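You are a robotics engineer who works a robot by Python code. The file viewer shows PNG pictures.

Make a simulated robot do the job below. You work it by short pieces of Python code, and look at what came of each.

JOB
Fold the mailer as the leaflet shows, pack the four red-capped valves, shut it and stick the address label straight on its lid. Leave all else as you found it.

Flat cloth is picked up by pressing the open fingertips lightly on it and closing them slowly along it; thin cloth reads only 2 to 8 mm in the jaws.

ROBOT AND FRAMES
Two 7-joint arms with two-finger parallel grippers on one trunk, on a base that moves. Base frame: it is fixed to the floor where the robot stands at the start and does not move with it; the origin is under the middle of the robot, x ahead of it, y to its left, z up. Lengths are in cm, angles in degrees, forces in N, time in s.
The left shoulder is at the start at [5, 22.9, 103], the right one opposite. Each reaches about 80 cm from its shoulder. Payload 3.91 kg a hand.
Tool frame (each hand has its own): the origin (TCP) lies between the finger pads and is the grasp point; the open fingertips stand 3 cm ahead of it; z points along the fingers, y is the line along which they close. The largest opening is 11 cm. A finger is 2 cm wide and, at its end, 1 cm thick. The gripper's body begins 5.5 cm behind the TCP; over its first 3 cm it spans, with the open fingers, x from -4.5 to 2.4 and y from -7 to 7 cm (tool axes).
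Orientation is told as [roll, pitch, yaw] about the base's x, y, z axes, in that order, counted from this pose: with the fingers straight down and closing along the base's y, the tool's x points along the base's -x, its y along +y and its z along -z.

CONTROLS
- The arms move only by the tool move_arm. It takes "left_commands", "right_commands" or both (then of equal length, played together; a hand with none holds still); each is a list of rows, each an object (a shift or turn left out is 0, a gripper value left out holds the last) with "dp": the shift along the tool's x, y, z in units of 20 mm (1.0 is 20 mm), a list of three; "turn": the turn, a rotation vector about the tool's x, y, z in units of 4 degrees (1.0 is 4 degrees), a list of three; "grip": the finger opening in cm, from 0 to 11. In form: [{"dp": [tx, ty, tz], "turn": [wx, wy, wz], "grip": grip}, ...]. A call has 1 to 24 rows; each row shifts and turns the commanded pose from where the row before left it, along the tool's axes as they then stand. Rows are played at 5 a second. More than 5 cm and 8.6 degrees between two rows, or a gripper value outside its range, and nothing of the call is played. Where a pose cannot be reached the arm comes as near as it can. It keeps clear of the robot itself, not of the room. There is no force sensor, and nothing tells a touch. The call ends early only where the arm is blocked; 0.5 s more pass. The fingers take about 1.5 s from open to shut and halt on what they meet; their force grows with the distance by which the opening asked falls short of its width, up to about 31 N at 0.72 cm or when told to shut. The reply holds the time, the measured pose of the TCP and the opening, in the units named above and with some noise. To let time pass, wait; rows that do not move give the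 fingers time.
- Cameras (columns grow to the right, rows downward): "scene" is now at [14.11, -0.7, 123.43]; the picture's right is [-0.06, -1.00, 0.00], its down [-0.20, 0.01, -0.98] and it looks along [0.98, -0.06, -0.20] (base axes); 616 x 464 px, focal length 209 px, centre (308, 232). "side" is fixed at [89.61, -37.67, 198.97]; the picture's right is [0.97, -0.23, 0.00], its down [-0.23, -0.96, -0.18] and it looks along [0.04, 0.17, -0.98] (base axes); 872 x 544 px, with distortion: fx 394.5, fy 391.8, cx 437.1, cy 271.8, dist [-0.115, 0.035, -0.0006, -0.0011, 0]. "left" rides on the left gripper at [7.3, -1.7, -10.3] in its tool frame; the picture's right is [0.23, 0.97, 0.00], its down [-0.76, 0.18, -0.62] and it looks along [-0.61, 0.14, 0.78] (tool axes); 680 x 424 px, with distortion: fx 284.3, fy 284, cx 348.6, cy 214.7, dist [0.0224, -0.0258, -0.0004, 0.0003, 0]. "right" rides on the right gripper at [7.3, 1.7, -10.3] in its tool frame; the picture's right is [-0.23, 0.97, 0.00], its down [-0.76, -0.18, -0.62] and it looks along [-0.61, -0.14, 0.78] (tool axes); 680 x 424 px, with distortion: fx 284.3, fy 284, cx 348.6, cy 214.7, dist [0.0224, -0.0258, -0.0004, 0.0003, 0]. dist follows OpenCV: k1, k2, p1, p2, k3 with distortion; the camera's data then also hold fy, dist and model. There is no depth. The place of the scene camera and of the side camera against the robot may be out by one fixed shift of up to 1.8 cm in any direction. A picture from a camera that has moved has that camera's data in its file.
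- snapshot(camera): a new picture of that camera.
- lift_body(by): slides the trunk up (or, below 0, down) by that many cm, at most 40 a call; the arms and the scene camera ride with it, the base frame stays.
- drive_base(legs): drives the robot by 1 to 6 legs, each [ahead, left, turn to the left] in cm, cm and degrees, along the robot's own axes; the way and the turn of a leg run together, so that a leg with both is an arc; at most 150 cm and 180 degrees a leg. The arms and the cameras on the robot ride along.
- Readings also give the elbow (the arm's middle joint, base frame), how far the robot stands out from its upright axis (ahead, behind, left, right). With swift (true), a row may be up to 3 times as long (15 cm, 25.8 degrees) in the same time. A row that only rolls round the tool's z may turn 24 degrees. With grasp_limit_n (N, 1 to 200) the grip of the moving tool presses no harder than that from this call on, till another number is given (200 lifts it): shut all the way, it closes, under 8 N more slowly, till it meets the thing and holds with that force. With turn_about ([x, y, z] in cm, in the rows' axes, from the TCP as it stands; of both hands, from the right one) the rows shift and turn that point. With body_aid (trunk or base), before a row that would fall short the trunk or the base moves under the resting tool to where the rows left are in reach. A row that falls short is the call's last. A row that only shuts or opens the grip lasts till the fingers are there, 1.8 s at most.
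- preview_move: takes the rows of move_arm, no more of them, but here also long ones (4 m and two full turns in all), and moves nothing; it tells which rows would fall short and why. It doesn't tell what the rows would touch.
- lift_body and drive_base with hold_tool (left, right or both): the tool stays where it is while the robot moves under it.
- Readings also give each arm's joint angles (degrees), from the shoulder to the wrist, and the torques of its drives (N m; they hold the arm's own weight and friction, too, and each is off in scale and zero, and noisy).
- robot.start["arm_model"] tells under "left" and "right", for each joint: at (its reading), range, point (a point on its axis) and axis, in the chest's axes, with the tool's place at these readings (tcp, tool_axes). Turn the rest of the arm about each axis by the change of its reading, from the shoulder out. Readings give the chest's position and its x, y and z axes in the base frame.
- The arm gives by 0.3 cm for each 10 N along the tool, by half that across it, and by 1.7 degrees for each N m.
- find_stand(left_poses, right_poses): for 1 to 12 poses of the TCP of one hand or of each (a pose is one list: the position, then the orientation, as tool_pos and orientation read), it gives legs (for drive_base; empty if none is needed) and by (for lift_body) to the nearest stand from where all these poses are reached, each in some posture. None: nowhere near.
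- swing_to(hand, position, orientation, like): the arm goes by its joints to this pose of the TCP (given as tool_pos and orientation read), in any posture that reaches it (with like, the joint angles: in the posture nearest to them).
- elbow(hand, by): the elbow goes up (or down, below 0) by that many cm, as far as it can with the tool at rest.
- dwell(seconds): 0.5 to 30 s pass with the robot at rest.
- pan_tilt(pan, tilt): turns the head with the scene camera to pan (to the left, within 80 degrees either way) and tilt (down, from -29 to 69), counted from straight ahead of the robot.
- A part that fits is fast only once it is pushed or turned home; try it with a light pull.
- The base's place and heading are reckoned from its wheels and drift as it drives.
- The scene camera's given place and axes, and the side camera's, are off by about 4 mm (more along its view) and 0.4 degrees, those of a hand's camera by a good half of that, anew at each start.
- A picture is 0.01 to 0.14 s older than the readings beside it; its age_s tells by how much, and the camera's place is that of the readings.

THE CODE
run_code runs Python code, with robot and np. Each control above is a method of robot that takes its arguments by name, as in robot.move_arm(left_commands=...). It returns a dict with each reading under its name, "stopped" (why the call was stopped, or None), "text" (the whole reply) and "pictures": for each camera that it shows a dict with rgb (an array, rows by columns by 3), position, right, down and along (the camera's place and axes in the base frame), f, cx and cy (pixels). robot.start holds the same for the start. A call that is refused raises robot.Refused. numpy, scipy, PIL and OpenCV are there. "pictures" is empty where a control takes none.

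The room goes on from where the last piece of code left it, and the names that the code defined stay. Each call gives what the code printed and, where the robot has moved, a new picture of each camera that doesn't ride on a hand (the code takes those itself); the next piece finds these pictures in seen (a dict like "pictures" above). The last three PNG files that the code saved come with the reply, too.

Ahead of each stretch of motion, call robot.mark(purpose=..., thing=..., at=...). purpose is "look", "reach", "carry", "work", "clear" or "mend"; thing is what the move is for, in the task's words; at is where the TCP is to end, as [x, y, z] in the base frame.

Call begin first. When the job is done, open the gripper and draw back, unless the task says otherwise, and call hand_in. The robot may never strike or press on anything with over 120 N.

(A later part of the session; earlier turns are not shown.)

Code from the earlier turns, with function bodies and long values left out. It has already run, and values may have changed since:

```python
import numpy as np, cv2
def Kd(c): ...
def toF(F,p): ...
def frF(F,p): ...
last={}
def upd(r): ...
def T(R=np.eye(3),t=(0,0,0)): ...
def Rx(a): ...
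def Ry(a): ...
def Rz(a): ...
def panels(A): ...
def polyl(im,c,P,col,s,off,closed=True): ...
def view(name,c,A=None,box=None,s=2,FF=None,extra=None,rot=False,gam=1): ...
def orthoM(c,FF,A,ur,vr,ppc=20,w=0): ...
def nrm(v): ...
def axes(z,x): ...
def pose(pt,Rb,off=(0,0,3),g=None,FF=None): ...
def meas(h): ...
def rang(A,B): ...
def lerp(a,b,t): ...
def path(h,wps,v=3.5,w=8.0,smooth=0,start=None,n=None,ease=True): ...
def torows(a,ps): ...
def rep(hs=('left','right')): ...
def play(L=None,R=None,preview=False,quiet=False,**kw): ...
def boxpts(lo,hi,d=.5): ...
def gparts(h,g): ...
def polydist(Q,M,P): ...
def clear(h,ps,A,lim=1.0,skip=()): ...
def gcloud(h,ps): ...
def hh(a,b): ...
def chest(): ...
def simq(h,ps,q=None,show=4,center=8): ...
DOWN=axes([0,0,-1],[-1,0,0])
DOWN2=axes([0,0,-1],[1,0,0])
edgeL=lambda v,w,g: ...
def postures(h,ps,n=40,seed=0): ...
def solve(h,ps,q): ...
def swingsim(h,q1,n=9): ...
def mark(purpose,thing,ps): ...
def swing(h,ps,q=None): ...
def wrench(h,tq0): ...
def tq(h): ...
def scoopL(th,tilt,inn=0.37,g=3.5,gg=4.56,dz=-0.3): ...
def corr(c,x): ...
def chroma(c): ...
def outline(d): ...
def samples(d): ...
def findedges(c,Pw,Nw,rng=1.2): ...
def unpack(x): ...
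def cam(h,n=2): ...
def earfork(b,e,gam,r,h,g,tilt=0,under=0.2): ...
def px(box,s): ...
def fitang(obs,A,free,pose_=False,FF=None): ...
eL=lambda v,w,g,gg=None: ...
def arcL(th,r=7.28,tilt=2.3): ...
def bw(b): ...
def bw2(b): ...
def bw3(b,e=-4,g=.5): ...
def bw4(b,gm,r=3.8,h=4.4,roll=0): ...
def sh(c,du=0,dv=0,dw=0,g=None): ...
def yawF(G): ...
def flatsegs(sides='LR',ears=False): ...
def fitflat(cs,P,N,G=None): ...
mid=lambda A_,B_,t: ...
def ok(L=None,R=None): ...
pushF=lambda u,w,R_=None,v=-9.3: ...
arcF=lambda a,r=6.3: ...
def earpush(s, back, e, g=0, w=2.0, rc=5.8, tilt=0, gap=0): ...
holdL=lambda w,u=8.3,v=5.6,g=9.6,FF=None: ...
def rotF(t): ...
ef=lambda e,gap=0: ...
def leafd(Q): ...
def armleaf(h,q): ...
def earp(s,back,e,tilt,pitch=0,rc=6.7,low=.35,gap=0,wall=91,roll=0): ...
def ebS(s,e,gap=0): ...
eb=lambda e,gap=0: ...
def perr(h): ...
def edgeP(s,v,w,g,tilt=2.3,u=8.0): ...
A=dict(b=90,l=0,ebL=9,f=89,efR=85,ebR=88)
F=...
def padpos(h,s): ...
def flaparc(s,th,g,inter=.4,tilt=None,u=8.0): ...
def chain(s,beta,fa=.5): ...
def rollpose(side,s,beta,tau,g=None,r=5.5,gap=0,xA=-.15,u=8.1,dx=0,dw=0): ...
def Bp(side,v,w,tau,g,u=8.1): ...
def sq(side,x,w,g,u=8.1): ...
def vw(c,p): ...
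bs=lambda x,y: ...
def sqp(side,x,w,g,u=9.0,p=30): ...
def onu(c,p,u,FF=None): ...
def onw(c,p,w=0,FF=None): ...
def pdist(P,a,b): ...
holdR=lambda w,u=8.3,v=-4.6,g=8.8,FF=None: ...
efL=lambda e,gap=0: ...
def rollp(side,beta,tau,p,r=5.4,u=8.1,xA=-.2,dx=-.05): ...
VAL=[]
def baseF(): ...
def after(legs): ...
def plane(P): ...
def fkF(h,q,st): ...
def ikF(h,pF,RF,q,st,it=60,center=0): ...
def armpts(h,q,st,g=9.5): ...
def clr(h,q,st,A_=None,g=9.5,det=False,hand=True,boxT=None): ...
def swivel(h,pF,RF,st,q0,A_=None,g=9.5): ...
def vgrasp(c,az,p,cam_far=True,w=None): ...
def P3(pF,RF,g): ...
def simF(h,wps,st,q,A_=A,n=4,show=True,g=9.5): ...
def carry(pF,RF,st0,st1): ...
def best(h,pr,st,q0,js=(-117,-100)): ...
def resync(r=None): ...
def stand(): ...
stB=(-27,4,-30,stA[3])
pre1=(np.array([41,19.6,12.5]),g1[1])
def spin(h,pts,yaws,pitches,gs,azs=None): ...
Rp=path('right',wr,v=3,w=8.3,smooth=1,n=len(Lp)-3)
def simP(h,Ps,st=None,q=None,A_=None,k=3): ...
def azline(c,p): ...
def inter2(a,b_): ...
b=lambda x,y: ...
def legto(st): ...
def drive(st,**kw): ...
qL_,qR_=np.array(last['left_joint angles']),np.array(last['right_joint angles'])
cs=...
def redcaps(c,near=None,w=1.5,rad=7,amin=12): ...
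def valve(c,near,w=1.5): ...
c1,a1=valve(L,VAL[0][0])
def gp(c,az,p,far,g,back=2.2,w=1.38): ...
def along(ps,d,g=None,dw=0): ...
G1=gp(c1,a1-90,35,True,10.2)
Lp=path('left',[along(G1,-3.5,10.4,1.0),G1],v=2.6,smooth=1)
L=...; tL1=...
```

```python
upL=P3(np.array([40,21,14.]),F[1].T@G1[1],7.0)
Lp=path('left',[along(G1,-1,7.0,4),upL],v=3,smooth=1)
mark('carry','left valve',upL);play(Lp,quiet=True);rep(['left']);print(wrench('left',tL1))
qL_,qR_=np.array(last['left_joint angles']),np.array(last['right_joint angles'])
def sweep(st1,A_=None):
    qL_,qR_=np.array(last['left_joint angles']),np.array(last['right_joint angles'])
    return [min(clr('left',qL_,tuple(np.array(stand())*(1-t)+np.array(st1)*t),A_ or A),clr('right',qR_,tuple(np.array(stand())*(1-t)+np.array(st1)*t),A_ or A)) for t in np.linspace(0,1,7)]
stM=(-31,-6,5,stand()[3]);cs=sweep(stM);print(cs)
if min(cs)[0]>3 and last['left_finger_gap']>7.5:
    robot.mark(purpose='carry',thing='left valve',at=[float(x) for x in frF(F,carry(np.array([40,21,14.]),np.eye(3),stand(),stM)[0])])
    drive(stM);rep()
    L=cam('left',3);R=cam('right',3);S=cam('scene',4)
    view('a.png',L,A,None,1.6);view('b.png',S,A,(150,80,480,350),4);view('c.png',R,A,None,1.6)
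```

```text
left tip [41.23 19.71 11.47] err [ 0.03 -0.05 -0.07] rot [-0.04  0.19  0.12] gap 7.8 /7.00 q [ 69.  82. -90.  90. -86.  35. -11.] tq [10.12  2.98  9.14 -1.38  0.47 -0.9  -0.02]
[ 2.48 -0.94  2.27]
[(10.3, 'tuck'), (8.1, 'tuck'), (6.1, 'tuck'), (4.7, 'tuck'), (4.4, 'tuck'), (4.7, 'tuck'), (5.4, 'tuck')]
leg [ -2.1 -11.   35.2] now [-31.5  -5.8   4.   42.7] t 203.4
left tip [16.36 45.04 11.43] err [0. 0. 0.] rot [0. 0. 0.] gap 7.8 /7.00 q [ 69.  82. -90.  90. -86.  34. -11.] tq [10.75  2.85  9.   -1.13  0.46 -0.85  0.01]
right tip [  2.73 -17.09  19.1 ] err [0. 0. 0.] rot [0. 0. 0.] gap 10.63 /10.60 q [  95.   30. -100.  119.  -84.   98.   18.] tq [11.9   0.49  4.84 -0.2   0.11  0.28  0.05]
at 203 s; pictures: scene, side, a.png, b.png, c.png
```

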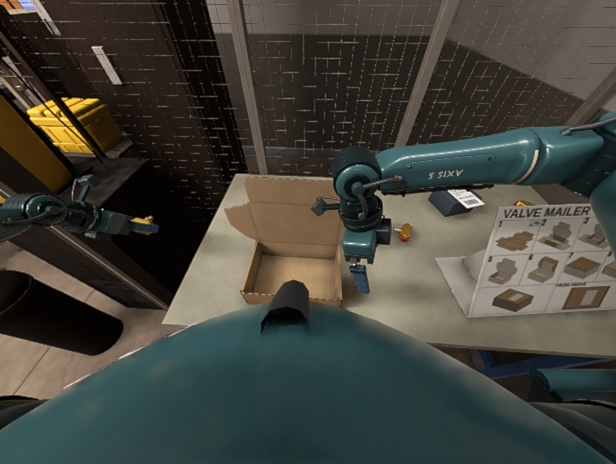

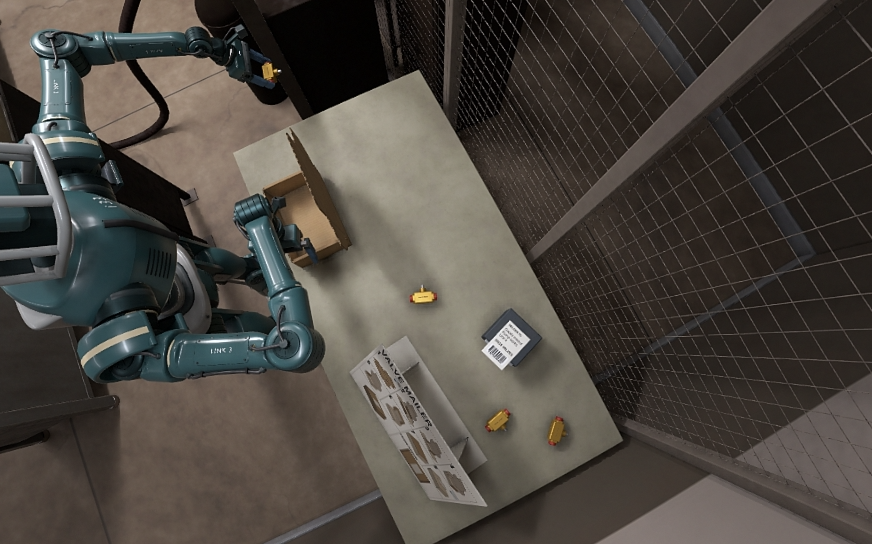

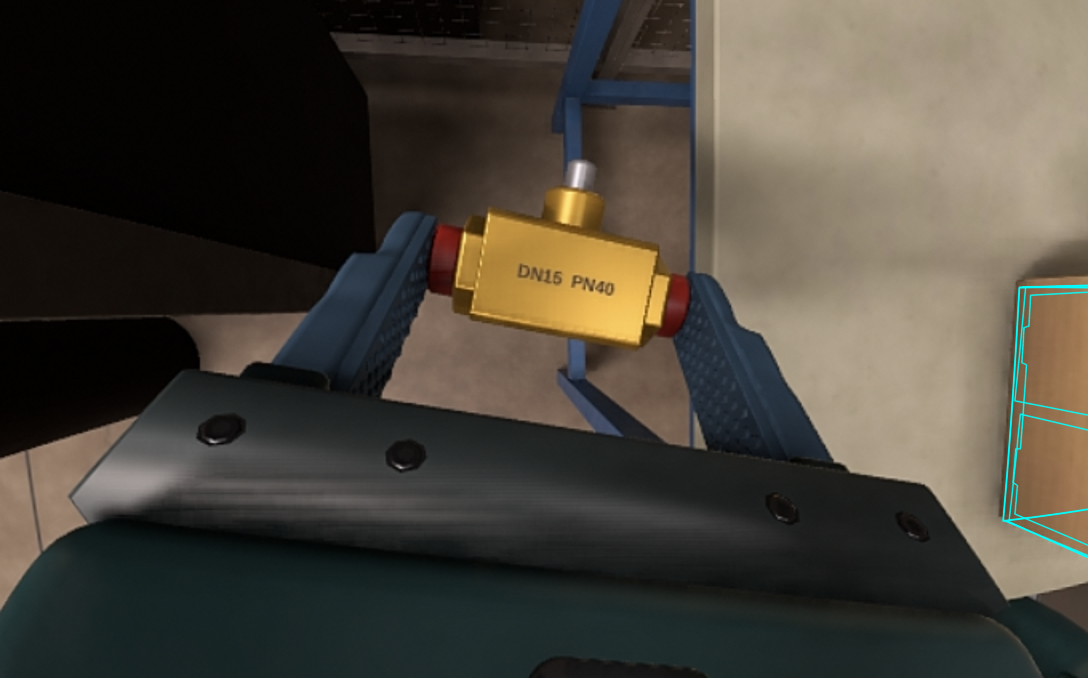

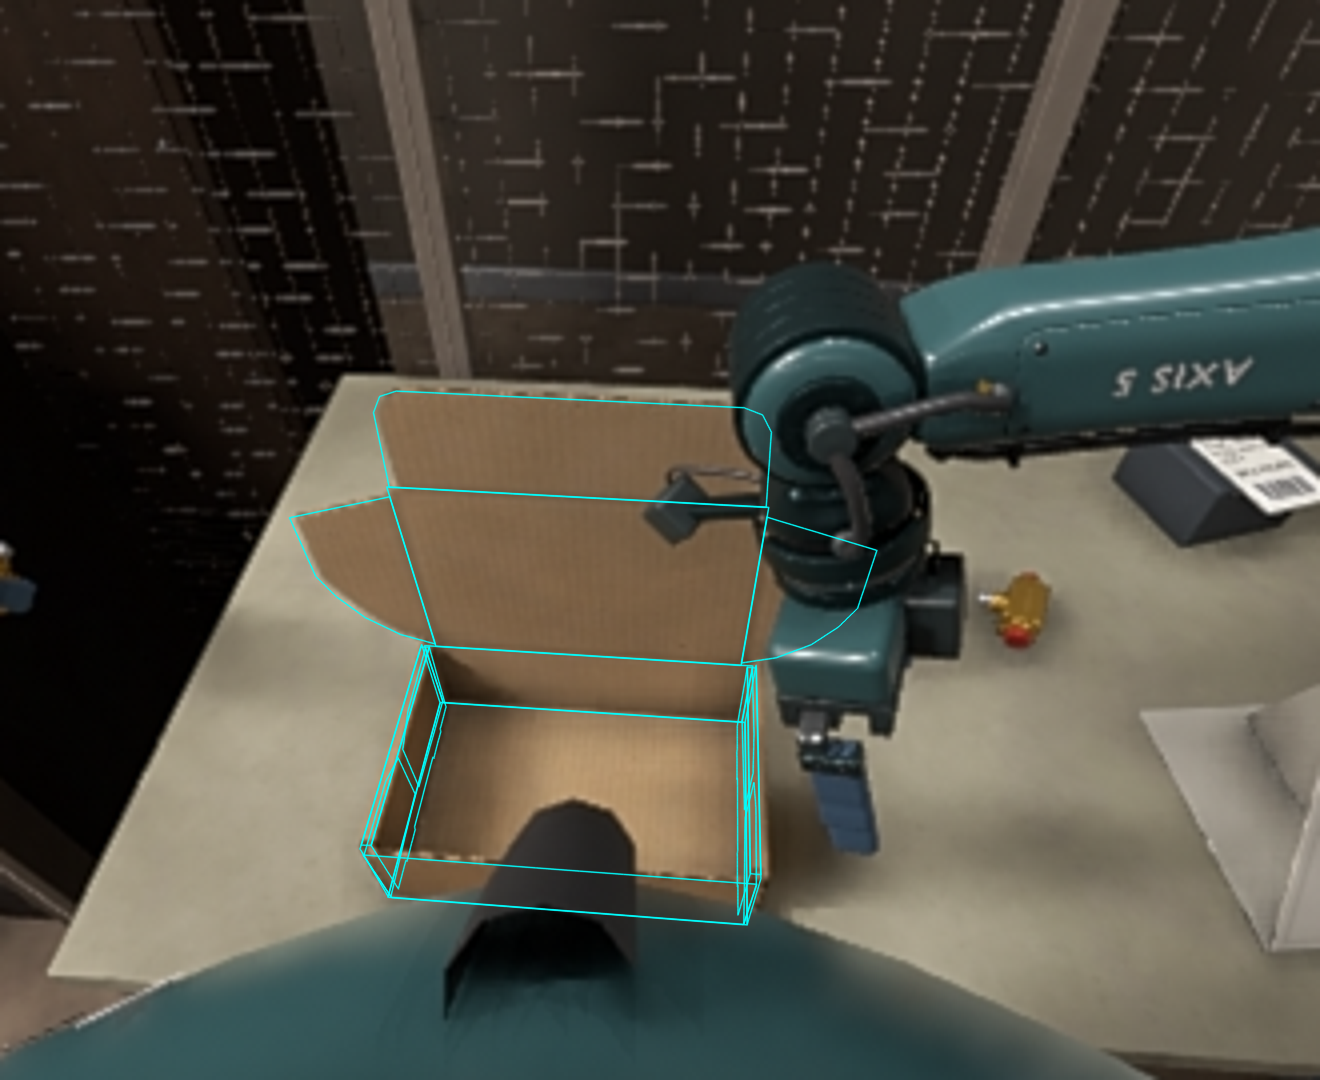

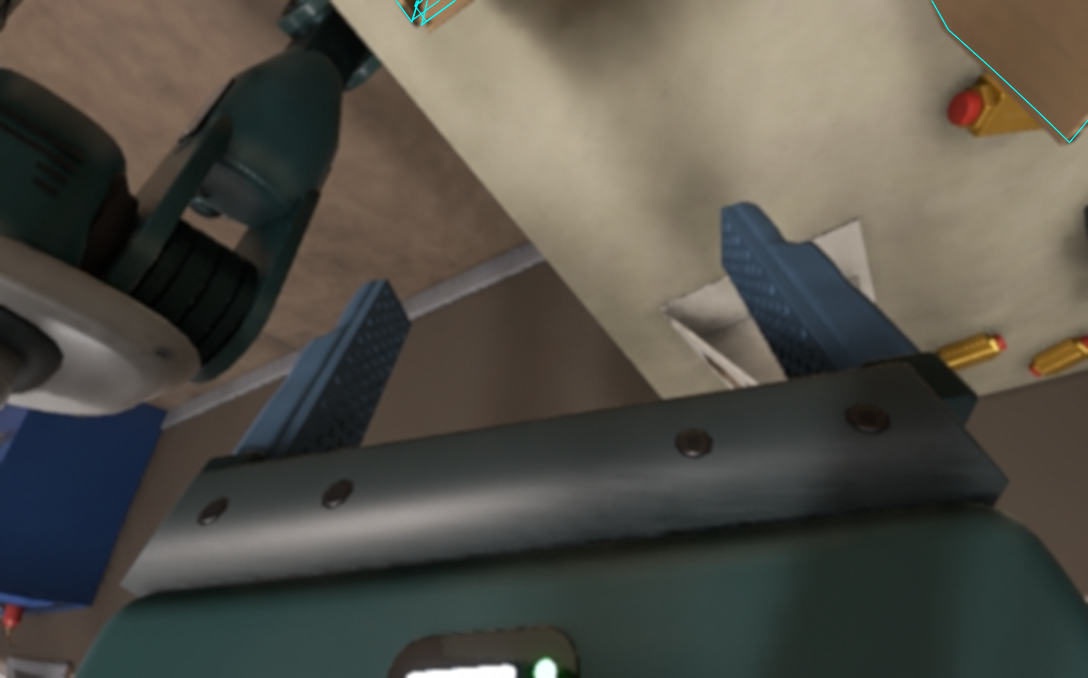

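```python
PL1=gp([11.4,5.0],0,33,True,7.0,w=1.68);HL1=sh(PL1,-.6,0,9.5)
RF=lambda ps:F[1].T@ps[1]
Lp=path('left',[P3(np.array([8.5,27,14.5]),Rz(-4)@Ry(-34)@DOWN2,7.0),P3(np.array([8.3,13,14.2]),RF(PL1),7.0),HL1],v=3.4,smooth=2)
G2=gp(VAL[1][0],VAL[1][1]-90,16,False,10.4);H2=along(G2,-7,10.6,1.5)
Rp=path('right',[P3(np.array([7,-31,21.]),RF(G2),10.6),P3(np.array([19,-35,17.]),RF(G2),10.6),H2],v=3.2,smooth=2,n=len(Lp))
print(len(Lp),len(Rp));good=ok(Lp,Rp)
simP('left',Lp);q=simP('right',Rp,k=2);simP('right',[G2],q=q)
print([clear('left',l,A,1.5) for l in Lp[-5:]],clear('left',PL1,A,1.5))
```

```text
14 14
every row is in reach
  l 2 [12.  37.4 14.2] [  61.   83.  -82.  108. -114.   38.   23.] e0.0 (15.0, 'wL') [-25.  48.  40.]
  l 5 [ 9.3 28.  14.4] [  53.   77.  -75.  124. -136.   52.   52.] e0.0 (7.8, 'wL') [-23.  48.  38.]
  l 8 [ 8.4 18.2 14.3] [  52.   61.  -76.  130. -147.   72.   68.] e0.0 (6.5, 'wL') [-17.  44.  33.]
  l 11 [ 9.1  8.4 13.5] [  65.   41.  -91.  125. -149.   83.   85.] e0.0 (3.9, 'tuck') [-7. 38. 32.]
  l 13 [ 9.6  5.  13. ] [  73.   33. -101.  122. -146.   81.   93.] e0.0 (3.4, 'tuck') [-4. 34. 34.]
  r 1 [  4.3 -20.9  21.7] [ 102.   38. -109.  120.  -84.   92.   11.] e0.0 (4.1, 'tuck') [  1. -44.  47.]
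  r 3 [  6.2 -26.7  21.1] [ 102.   49. -110.  120.  -88.   93.    2.] e0.0 (5.2, 'tuck') [ -2. -49.  46.]
  r 5 [  9.9 -31.5  20. ] [  98.   55. -108.  112.  -93.   93.   -9.] e0.0 (6.2, 'wR') [ -4. -51.  45.]
  r 7 [ 15.4 -33.7  18.2] [  94.   52. -106.   98.  -95.   92.  -19.] e0.0 (7.1, 'wR') [ -3. -50.  43.]
  r 9 [ 21.1 -34.6  15.9] [  89.   45. -105.   81.  -96.   89.  -28.] e0.0 (9.1, 'leaf') [ -0. -47.  42.]
  r 11 [ 26.7 -34.4  13.2] [  84.   34. -103.   60.  -96.   86.  -38.] e0.0 (8.4, 'leaf') [  2. -42.  40.]
  r 13 [ 29.7 -34.2  11.7] [  81.   26. -100.   44.  -97.   85.  -46.] e0.0 (8.8, 'leaf') [  4. -38.  38.]
  r 0 [ 29.  -36.    3.5] [ 72.  21. -99.  31. -99.  77. -52.] e0.0 (6.6, 'leaf') [  3. -36.  33.]
[{}, {}, {}, {}, {}] {'tip+:table': 0.46, 'tip-:table': 0.46, 'body:aL': 1.1, 'body:iL': 1.1}
at 203 s; pictures: scene, side
```

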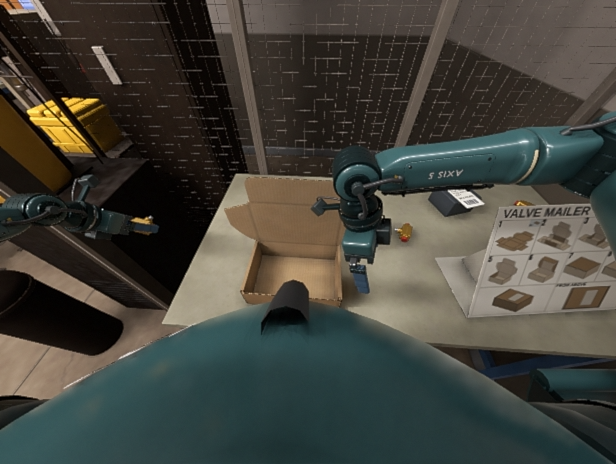

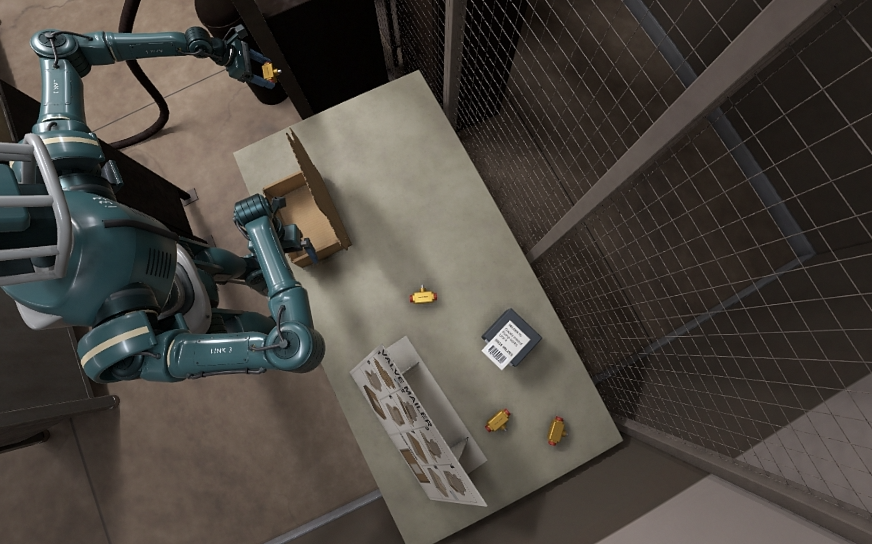

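```python
mark('carry','left valve',PL1);play(Lp,Rp)
print(clr('right',np.array(last['right_joint angles']),stand(),A,det=True))
L=cam('left',4);R=cam('right',4);S=cam('scene',4)
c2,a2=valve(R,VAL[1][0],1.4)
view('a.png',L,A,None,2);view('b.png',R,A,None,1.6);view('c.png',S,A,(200,150,400,330),5);
```

```text
t 207.5 rows 14 chest z 127.85
left tip [11.11  4.9  10.73] err [-0.12 -0.1   0.23] rot [-0.08  0.2   0.07] gap 7.8 /7.00 q [  64.   34.  -91.  123. -149.   86.   87.] tq [12.5  -1.51  7.49  2.02 -0.67  0.06 -0.01]
right tip [ 29.52 -35.     9.09] err [ 0.14 -0.    0.25] rot [-0.16 -0.15  0.12] gap 10.63 /10.60 q [  83.   27. -103.   46.  -95.   85.  -45.] tq [17.1   0.94  3.34 -1.12 -0.1   0.23 -0.01]
{}
[([32.36, -37.98, 1.4], 340), ([25.62, -35.46, 1.4], 225)]
centre [ 28.99 -36.72   1.4 ] caps apart 7.2 axis 159.5
at 208 s; pictures: scene, side, a.png, b.png, c.png
```

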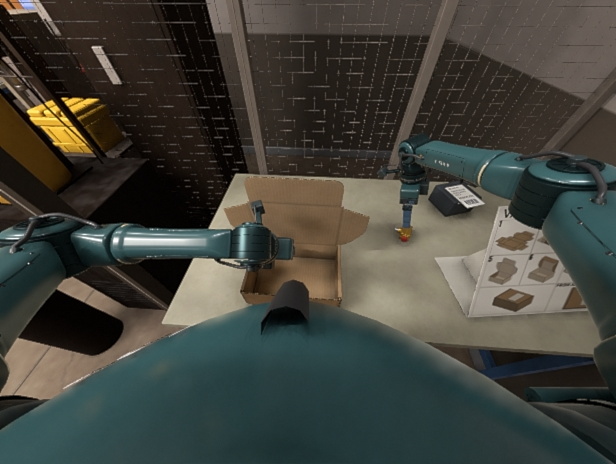

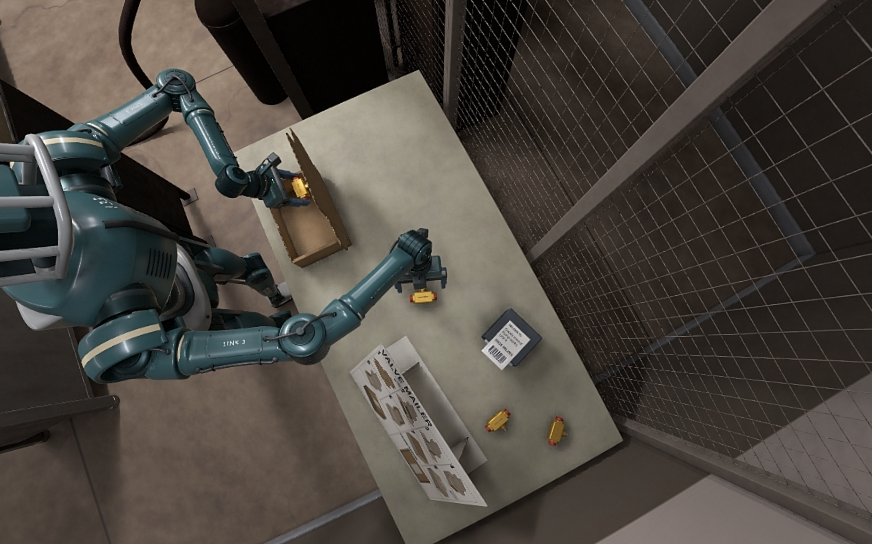

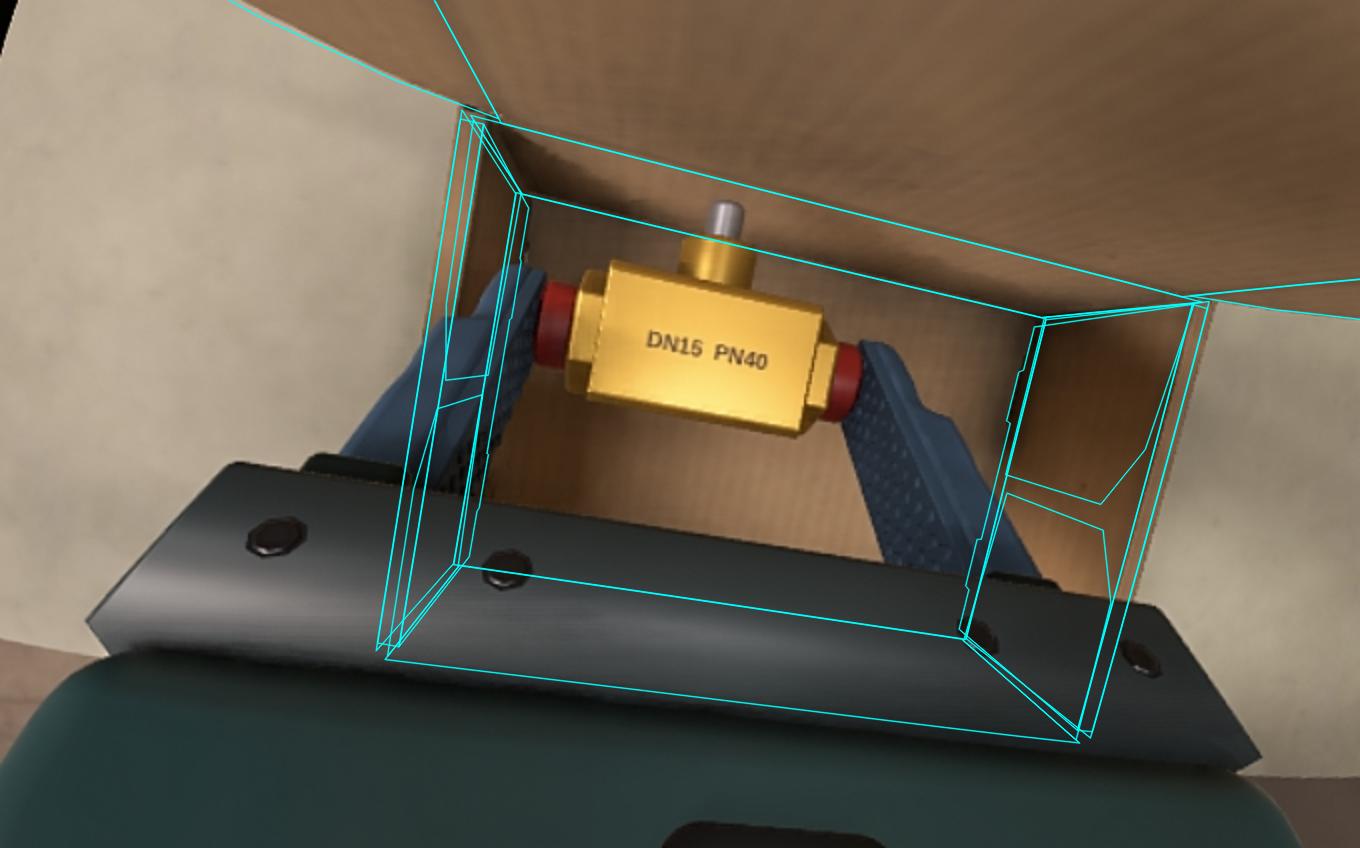

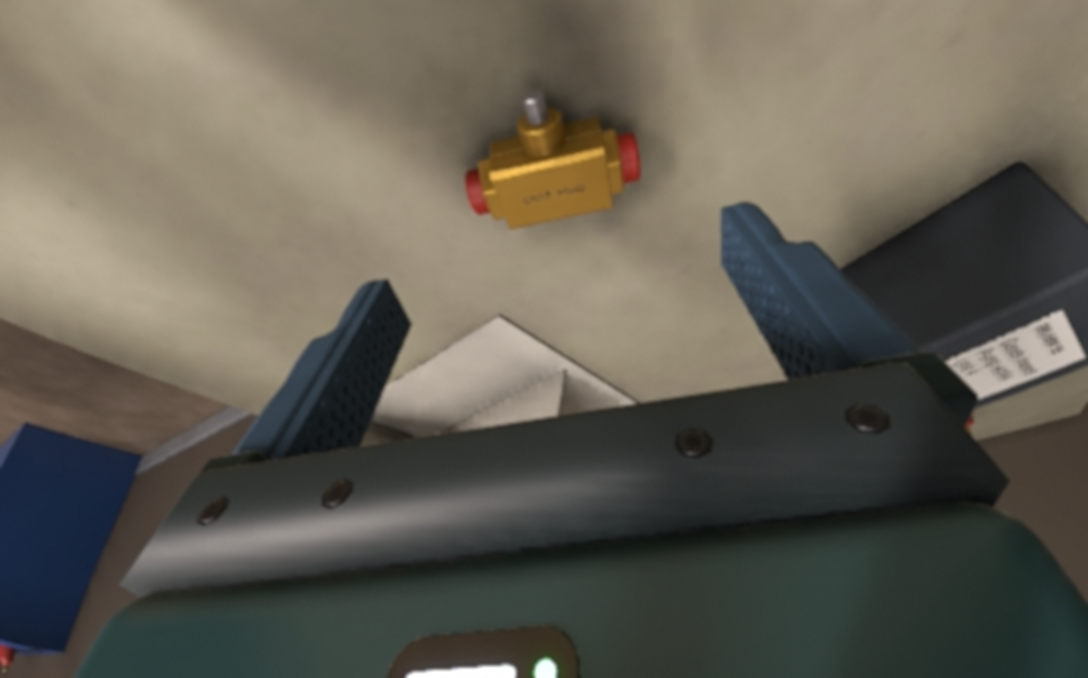

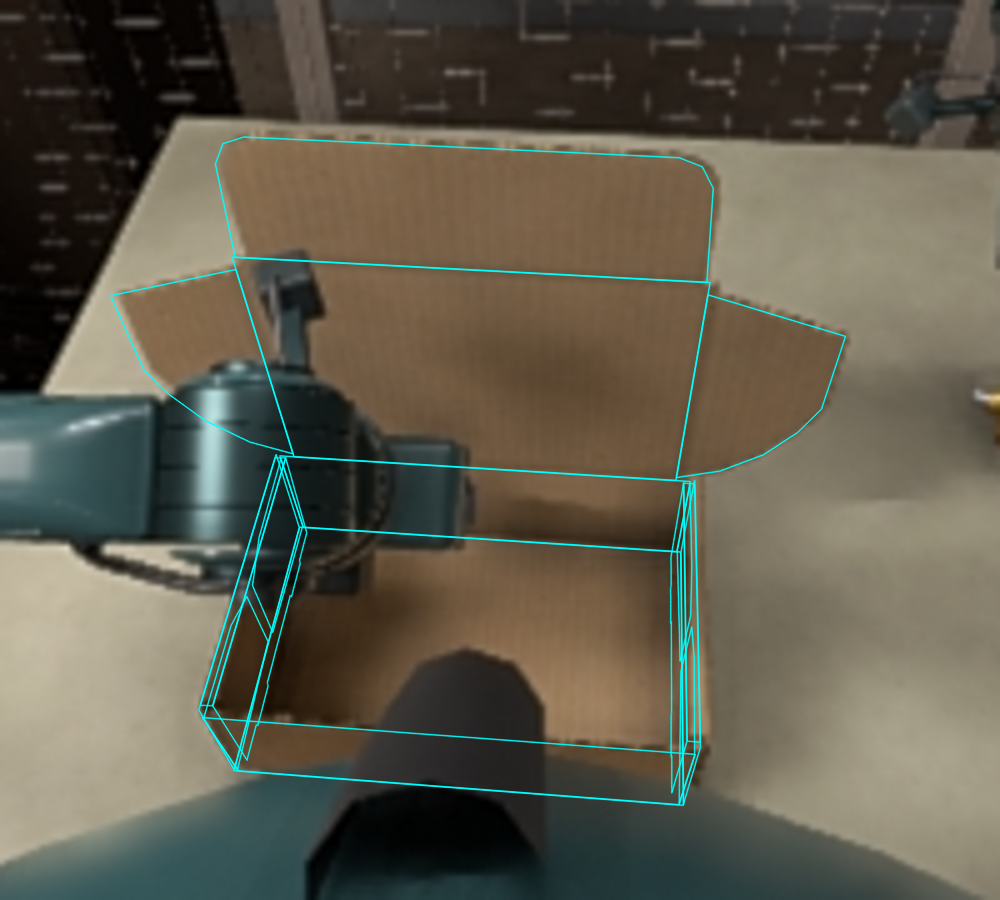

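```python
PL1=gp([11.4,4.9],0,33,True,7.0,w=1.62)
G2=gp(c2,a2-180-90,16,False,10.2)
Lp=path('left',[sh(PL1,0,0,1.5),PL1],v=2.2,smooth=1)
Rp=path('right',[along(G2,-3,10.4,.3),G2],v=2.2,smooth=1,n=len(Lp))
mark('carry','left valve',PL1)
if ok(Lp,Rp):
    play(Lp+[sh(PL1,g=8.7)],Rp+[sh(G2,g=7.0)])
    L=cam('left',2);R=cam('right',2);view('a.png',L,A,None,1.5);view('b.png',R,None,None,1.5)
```

```text
every row is in reach
t 210.2 rows 7 chest z 127.97
left tip [12.03  4.86  1.17] err [ 0.2  -0.04  0.23] rot [-0.08  0.2  -0.03] gap 8.7 /8.70 q [  55.   32.  -97.  110. -160.   75.   88.] tq [10.44  0.24  5.49  2.04 -0.17  0.1   0.06]
right tip [ 28.95 -36.97   0.96] err [ 0.04 -0.04  0.35] rot [-0.06  0.12  0.13] gap 7.83 /7.00 q [  73.   22. -103.   32.  -95.   76.  -51.] tq [16.68  1.22  1.95 -1.31 -0.1   0.15  0.  ]
at 210 s; pictures: scene, side, a.png, b.png
```

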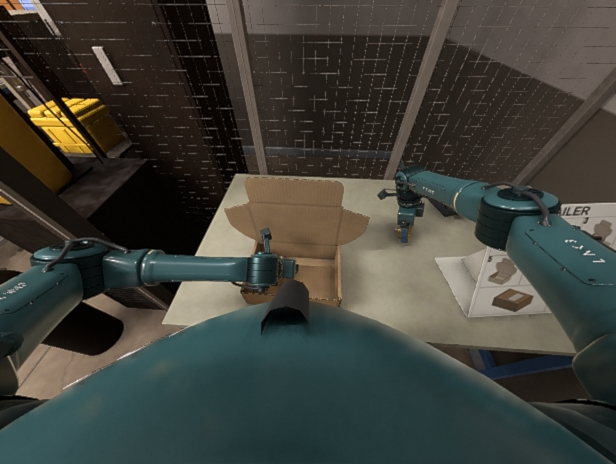

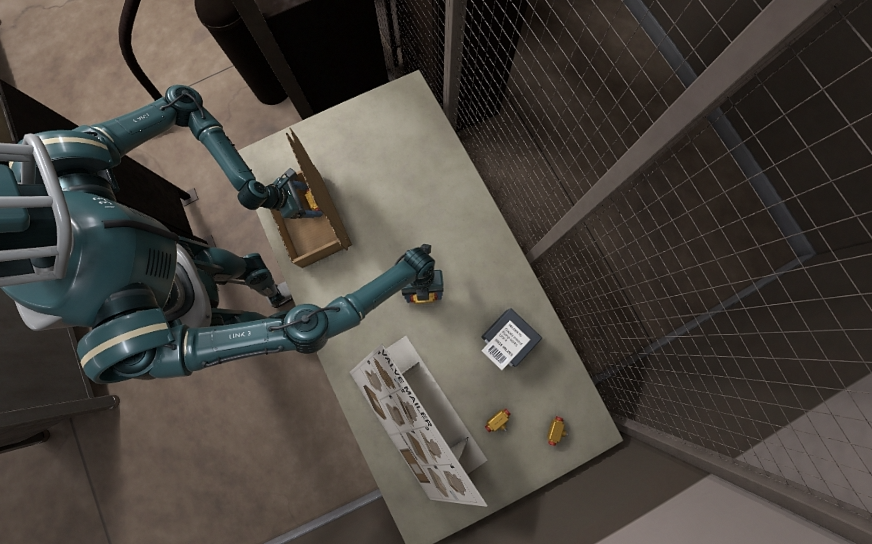

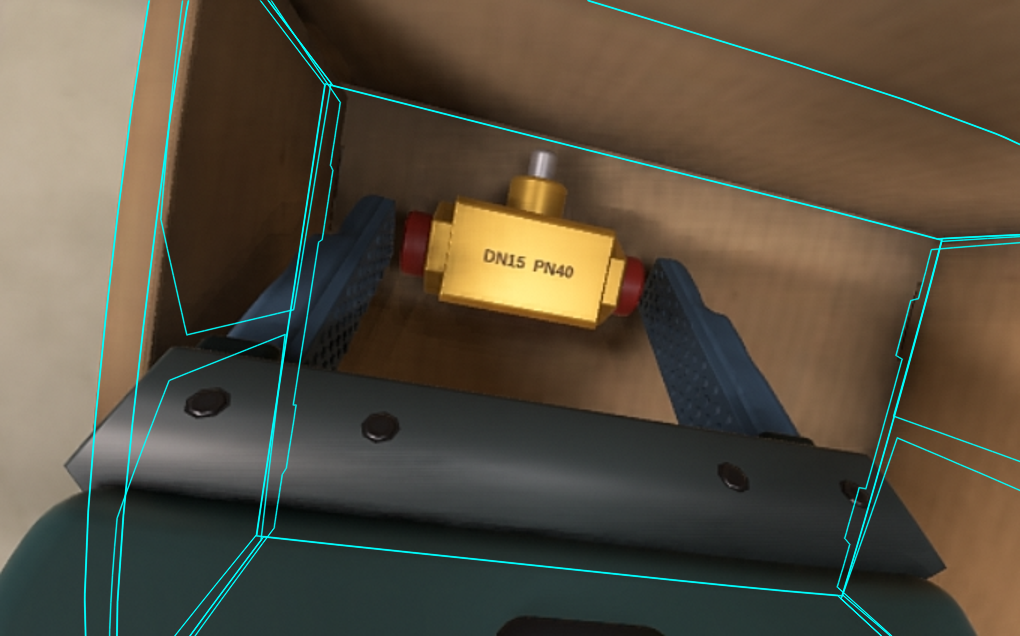

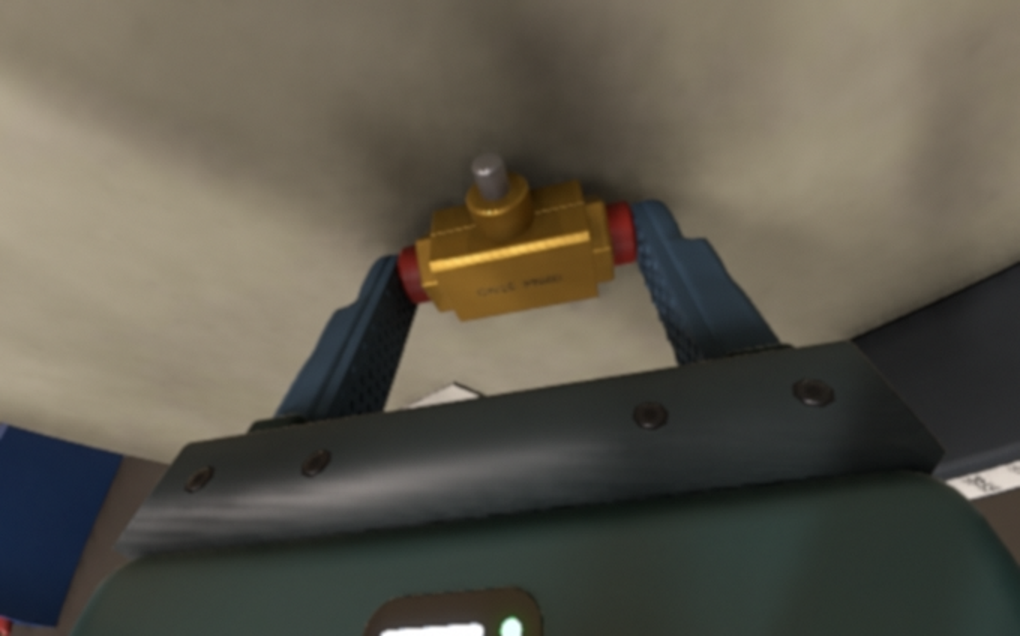

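```python
PL2=gp([7.6,4.9],0,16,False,7.0,w=1.57+.3);HL2=sh(PL2,0,0,9.3)
Rv=lambda yaw,p:Rz(yaw)@Ry(-p)@DOWN
Rp=path('right',[sh(G2,-.5,.5,5,7.0),P3(np.array([18,-34.5,15.]),Rv(-100,16),7.0),P3(np.array([6,-29,16.]),Rv(-68,16),7.0),P3(np.array([5,-12,15.]),Rv(-22,16),7.0),sh(HL2,-.5,-1,1.5),sh(PL2,0,0,6),sh(PL2,0,0,1.4),PL2],v=3.4,smooth=2)
parkL=P3(np.array([-3,26,17.]),RF(PL1),8.7)
Lp=path('left',[sh(PL1,-.3,0,4,8.7),sh(PL1,-2,1,11,8.7),parkL],v=3,smooth=2)
print(len(Lp),len(Rp));good=ok(Lp,Rp)
simP('left',Lp);q=simP('right',Rp,k=2)
print([hh(Lp[min(i,len(Lp)-1)],Rp[i]) for i in range(0,len(Rp),2)])
print([clear('right',l,A,1.2) for l in Rp[-9:]],[clear('left',l,A,1.) for l in Lp[:5]])
```

```text
13 24
left hand would fall short: row 9, 10, 11, 12, 13 (row 9: joint 4 at its end (1 is at the shoulder); short by 2.0 cm and 0.0 degrees; the last pose is in reach with the trunk moved by -25.0 cm; with body_aid the robot looks for a place from which the rows are in reach)
  l 2 [ 9.1  5.4 10.6] [  71.   33. -104.  120. -150.   79.   95.] e0.0 (3.6, 'tuck') [-4. 34. 34.]
  l 5 [ 5.4 11.1 14.8] [  75.   48. -103.  135. -148.   80.   92.] e0.0 (7.3, 'tuck') [-9. 40. 36.]
  l 8 [ 1.2 18.4 16. ] [  68.   68.  -96.  142. -147.   73.   80.] e1.4 (11.8, 'wL') [-18.  46.  37.]
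  l 11 [-2.5 25.1 16.9] [  72.   90. -101.  142. -139.   53.   62.] e3.2 (14.9, 'wL') [-29.  48.  42.]
  l 12 [-3. 26. 17.] [  74.   93. -102.  142. -137.   51.   59.] e3.2 (15.7, 'wL') [-31.  48.  42.]
  r 1 [ 27.8 -35.6   8.3] [  78.   30. -100.   49.  -99.   82.  -44.] e0.0 (6.1, 'leaf') [  3. -40.  36.]
  r 3 [ 22.6 -35.   12.2] [  83.   42. -101.   76. -101.   86.  -36.] e0.0 (7.2, 'leaf') [  0. -46.  39.]
  r 5 [ 16.6 -33.6  14.7] [  86.   51. -103.   97. -103.   88.  -33.] e0.0 (3.8, 'wR') [ -3. -50.  41.]
  r 7 [ 10.7 -31.1  15.6] [  87.   55. -104.  115. -107.   89.  -34.] e0.0 (4.2, 'wR') [ -4. -51.  41.]
  r 9 [  7.2 -27.2  15.8] [  87.   53. -105.  125. -111.   90.  -37.] e0.0 (6.2, 'wR') [ -3. -50.  41.]
  r 11 [  5.6 -22.1  15.6] [  88.   45. -107.  128. -113.   88.  -41.] e0.0 (5.5, 'wR') [ -1. -47.  41.]
  r 13 [  5.3 -16.1  15.3] [  89.   34. -109.  125. -114.   86.  -47.] e0.0 (6.7, 'wR') [  3. -42.  42.]
  r 15 [ 5.4 -9.5 15. ] [  90.   22. -109.  119. -113.   82.  -55.] e0.0 (7.5, 'lid') [  5. -36.  42.]
  r 17 [ 5.9 -2.9 14.9] [  91.   11. -109.  110. -111.   79.  -63.] e0.0 (7.3, 'lid') [  6. -30.  42.]
  r 19 [ 6.6  3.5 13.6] [  88.    1. -108.   98. -111.   77.  -72.] e0.0 (6.9, 'lid') [  6. -25.  41.]
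  r 21 [7.  4.9 7.5] [  79.   -2. -110.   90. -118.   74.  -75.] e0.0 (6.6, 'lid') [  5. -23.  36.]
  r 23 [7.  4.9 4. ] [  73.   -2. -110.   86. -123.   73.  -77.] e0.0 (6.6, 'lid') [  4. -23.  33.]
[32.5, 30.2, 29.2, 28.9, 29.5, 29.6, 27.9, 23.7, 19.6, 14.6, 10.6, 10.2]
[{}, {}, {}, {}, {}, {}, {}, {}, {'tip+:table': 0.83, 'tip-:table': 0.83}] [{}, {'fing-:aL': 0.93, 'fing-:iL': 0.93}, {}, {}, {}]
at 210 s; pictures: scene, side
```

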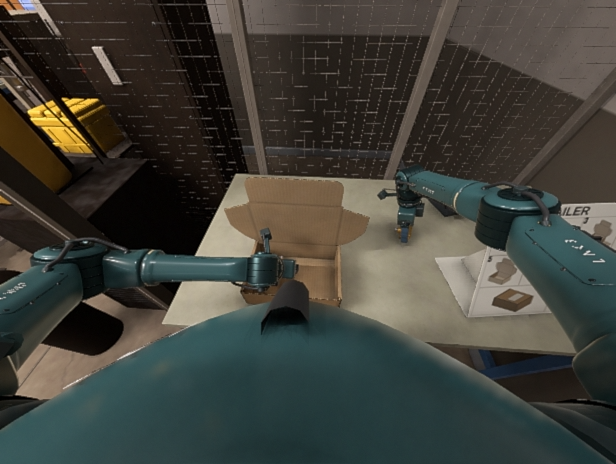

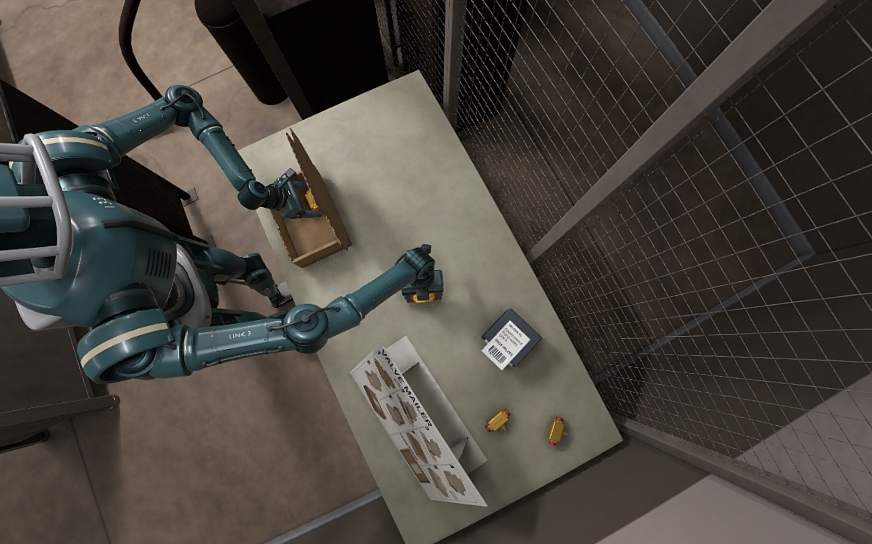

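```python
parkL=P3(np.array([4.5,27,15.]),Ry(-22)@DOWN2,8.7)
Lp=path('left',[sh(PL1,-.3,0,4,8.7),sh(PL1,-1.5,0,11,8.7),P3(np.array([6,15,15.]),Ry(-28)@DOWN2,8.7),parkL],v=3,smooth=2)
simP('left',Lp)
if ok(Lp,Rp):
    mark('carry','middle valve',PL2)
    play(Lp,Rp[:12],quiet=True) if False else None
    play(Lp,Rp)
    R=cam('right',2);S=cam('scene',2);view('a.png',R,A,None,1.8);view('b.png',S,A,(200,150,400,330),4)
```

```text
l 2 [ 9.4  4.9 10.5] [  71.   32. -104.  119. -150.   79.   95.] e0.0 (3.4, 'tuck') [-4. 34. 34.]
  l 5 [ 7.2 10.4 14.8] [  77.   45. -102.  130. -142.   78.   90.] e0.0 (4.8, 'tuck') [-7. 39. 37.]
  l 8 [ 5.6 18.6 15. ] [  71.   64.  -94.  133. -136.   72.   74.] e0.0 (8.6, 'wL') [-16.  45.  38.]
  l 11 [ 4.6 26.  15. ] [  65.   77.  -85.  131. -127.   65.   57.] e0.0 (10.1, 'wL') [-23.  48.  39.]
  l 12 [ 4.5 27.  15. ] [  63.   79.  -83.  130. -125.   65.   55.] e0.0 (10.6, 'wL') [-23.  48.  39.]
every row is in reach
t 215.4 rows 24 chest z 128.58
left tip [ 5.6  27.01 12.41] err [-0.02  0.03  0.19] rot [-0.28  0.2  -0.19] gap 8.7 /8.70 q [  64.   79.  -85.  130. -126.   63.   55.] tq [ 6.97  2.98  6.05  0.68  0.   -0.1   0.03]
right tip [7.88 4.83 1.34] err [ 0.05 -0.08  0.24] rot [ 0.1  -0.2  -0.25] gap 7.83 /7.00 q [  76.   -4. -114.   86. -121.   70.  -74.] tq [13.87 -1.72  6.13  0.63 -0.36  0.12 -0.01]
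at 215 s; pictures: scene, side, a.png, b.png
```

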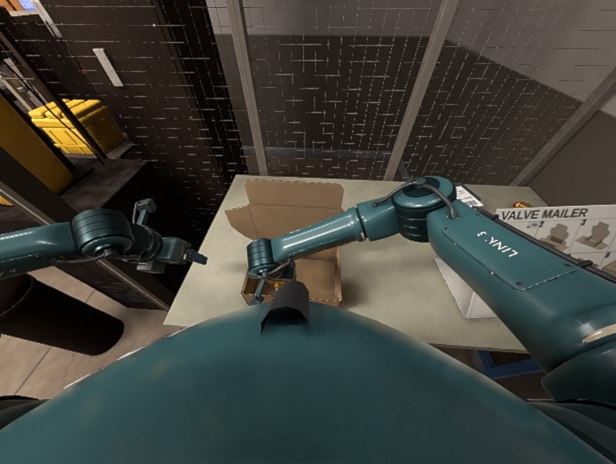

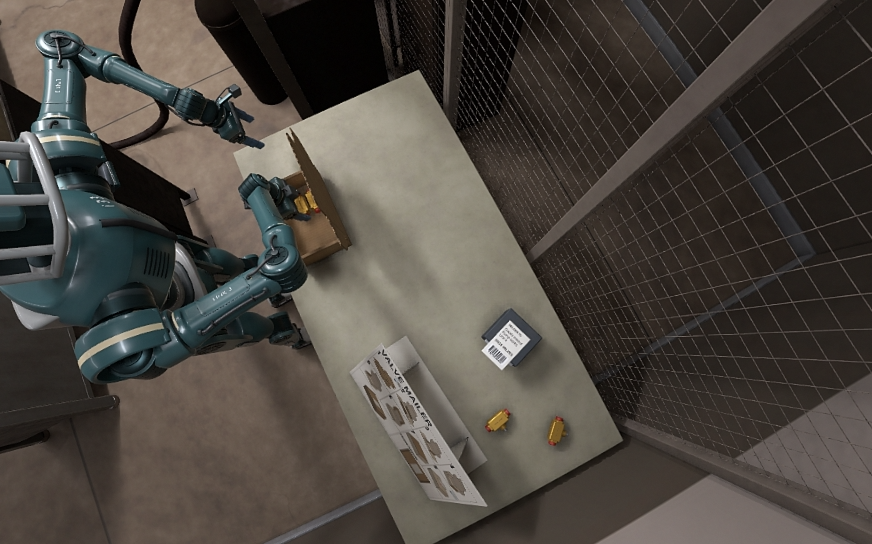

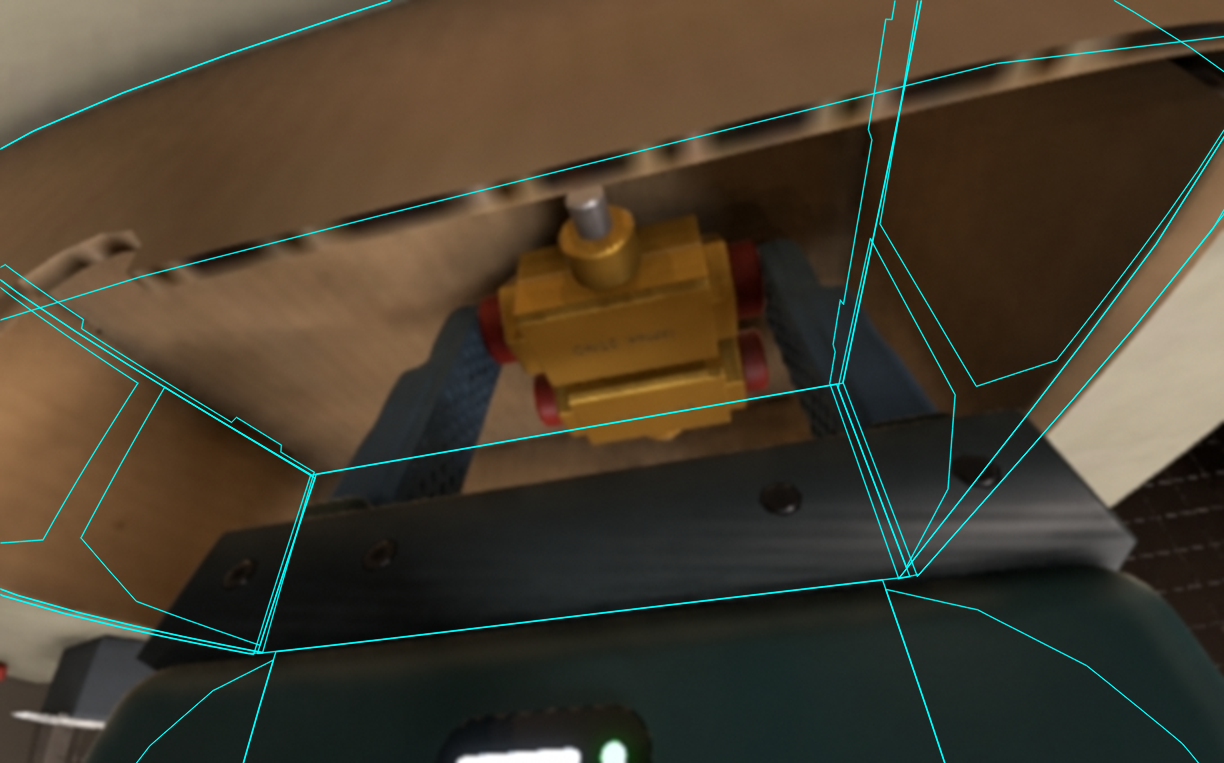

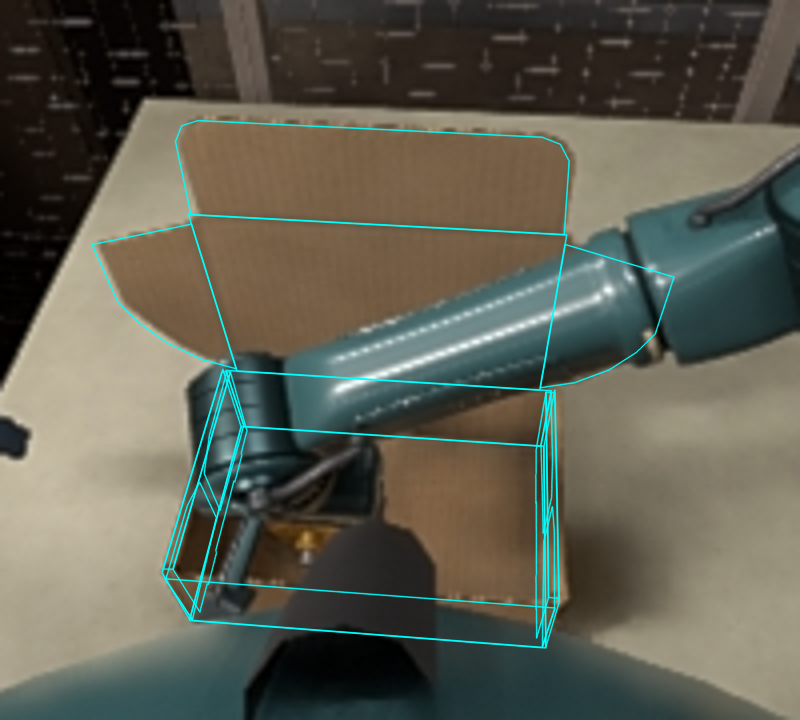

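```python
stE=(-26,-48,63,42.6)
rel=sh(PL2,0,0,-.2,7.0);rel2=sh(rel,g=8.7)
parkR=P3(np.array([-1,-20,30.]),Rv(-12,6),10.5)
Rp=[rel,rel2]+path('right',[sh(rel2,0,0,5),sh(rel2,-1,-1,12,8.9),parkR],v=3.4,smooth=2,start=rel2)
q=simP('right',Rp);good=ok(None,Rp)
qL_=np.array(last['left_joint angles'])
for t in np.linspace(0,1,7):
    st=tuple(np.array(stand())*(1-t)+np.array(stE)*t);print(np.round(st),clr('left',qL_,st,A),clr('right',q,st,A),np.round(fkF('right',q,st)[0]))
c0=carry(toF(F,parkR[0]),RF(parkR),stand(),stE)
G3=gp(VAL[2][0],VAL[2][1]-90,8,False,10.4)
W3=[P3(np.array([24,-48,33.]),Rv(-5,6),10.5),P3(np.array([32,-70,30.]),Rv(-60,8),10.5),along(G3,-16,10.5),along(G3,-8,10.5),G3]
Pp=path('right',W3,v=3.5,smooth=2,start=P3(*c0,10.5));print(len(Pp))
q3=simP('right',Pp,stE,q,k=2)
```

```text
r 2 [7.  4.9 5.5] [  74.   -2. -109.   87. -123.   74.  -77.] e0.0 (6.3, 'lid') [  4. -23.  34.]
  r 5 [ 6.   3.2 14.6] [  86.    2. -106.  100. -112.   79.  -73.] e0.0 (7.1, 'lid') [  6. -25.  41.]
  r 8 [ 3.7 -4.  20.3] [  97.   15. -105.  117. -102.   80.  -68.] e0.0 (8.9, 'tuck') [  5. -32.  46.]
  r 11 [  1.4 -11.9  25.2] [ 105.   31. -103.  131.  -93.   81.  -68.] e0.0 (10.8, 'tuck') [  2. -41.  50.]
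  r 14 [ -0.7 -19.1  29.4] [111.  48. -99. 139. -82.  86. -75.] e0.0 (14.3, 'tuck') [ -3. -49.  51.]
  r 15 [ -1. -20.  30.] [112.  51. -98. 140. -80.  87. -76.] e0.0 (14.7, 'tuck') [ -4. -50.  51.]
every row is in reach
[-32.  -6.   4.  43.] (10.8, 'wL') (14.7, 'tuck') [ -1. -20.  30.]
[-31. -13.  14.  43.] (14.7, 'wL') (13.3, 'tuck') [  2. -22.  30.]
[-30. -20.  24.  43.] (19.8, 'wL') (13.0, 'tuck') [  4. -23.  30.]
[-29. -27.  34.  43.] (25.8, 'wL') (13.2, 'wR') [  5. -24.  30.]
[-28. -34.  43.  43.] (32.4, 'lid') (14.2, 'wR') [  5. -25.  30.]
[-27. -41.  53.  43.] (39.4, 'lid') (15.4, 'leaf') [  4. -27.  29.]
[-26. -48.  63.  43.] (46.4, 'lid') (14.8, 'leaf') [  2. -29.  29.]
24
  r 1 [  5.9 -32.6  30. ] [111.  63. -96. 142. -78.  93. -76.] e0.8 (9.9, 'leaf') [ 27. -53.  48.]
  r 3 [ 11.2 -37.1  30.9] [108.  80. -89. 142. -77. 101. -79.] e1.3 (4.0, 'leaf') [ 26. -62.  45.]
  r 5 [ 16.3 -41.7  31.6] [ 95.  97. -73. 142. -78. 105. -83.] e0.6 (3.5, 'leaf') [ 23. -70.  43.]
  r 7 [ 21.  -46.8  32.1] [ 75. 114. -58. 139. -78.  98. -89.] e0.0 (5.2, 'leaf') [ 18. -76.  47.]
  r 9 [ 24.9 -52.5  32.1] [ 63. 130. -57. 133. -76.  87. -93.] e0.0 (6.5, 'leaf') [ 11. -80.  52.]
  r 11 [ 27.9 -58.7  31.5] [ 65. 137. -65. 127. -78.  85. -92.] e0.0 (6.9, 'leaf') [  8. -81.  53.]
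  r 13 [ 30.1 -64.9  30.2] [ 66. 142. -73. 120. -81.  83. -88.] e0.0 (6.7, 'leaf') [  5. -82.  52.]
  r 15 [ 31.7 -70.6  27. ] [ 65. 143. -82. 113. -82.  76. -83.] e0.0 (6.8, 'leaf') [  5. -82.  53.]
  r 17 [ 31.9 -73.6  20.8] [ 59. 140. -94. 109. -82.  62. -77.] e0.0 (5.5, 'leaf') [  7. -81.  54.]
  r 19 [ 32.  -75.   14.1] [  50.  132. -104.  104.  -79.   44.  -74.] e0.0 (6.1, 'leaf') [ 11. -78.  54.]
  r 21 [ 32.3 -76.    7.2] [  42.  119. -112.   97.  -72.   28.  -76.] e0.0 (4.2, 'gusR') [ 17. -75.  52.]
  r 23 [ 32.4 -76.5   3.6] [  32.  111. -113.   92.  -60.   19.  -83.] e0.0 (2.7, 'gusR') [ 20. -72.  50.]
at 215 s; pictures: scene, side
```

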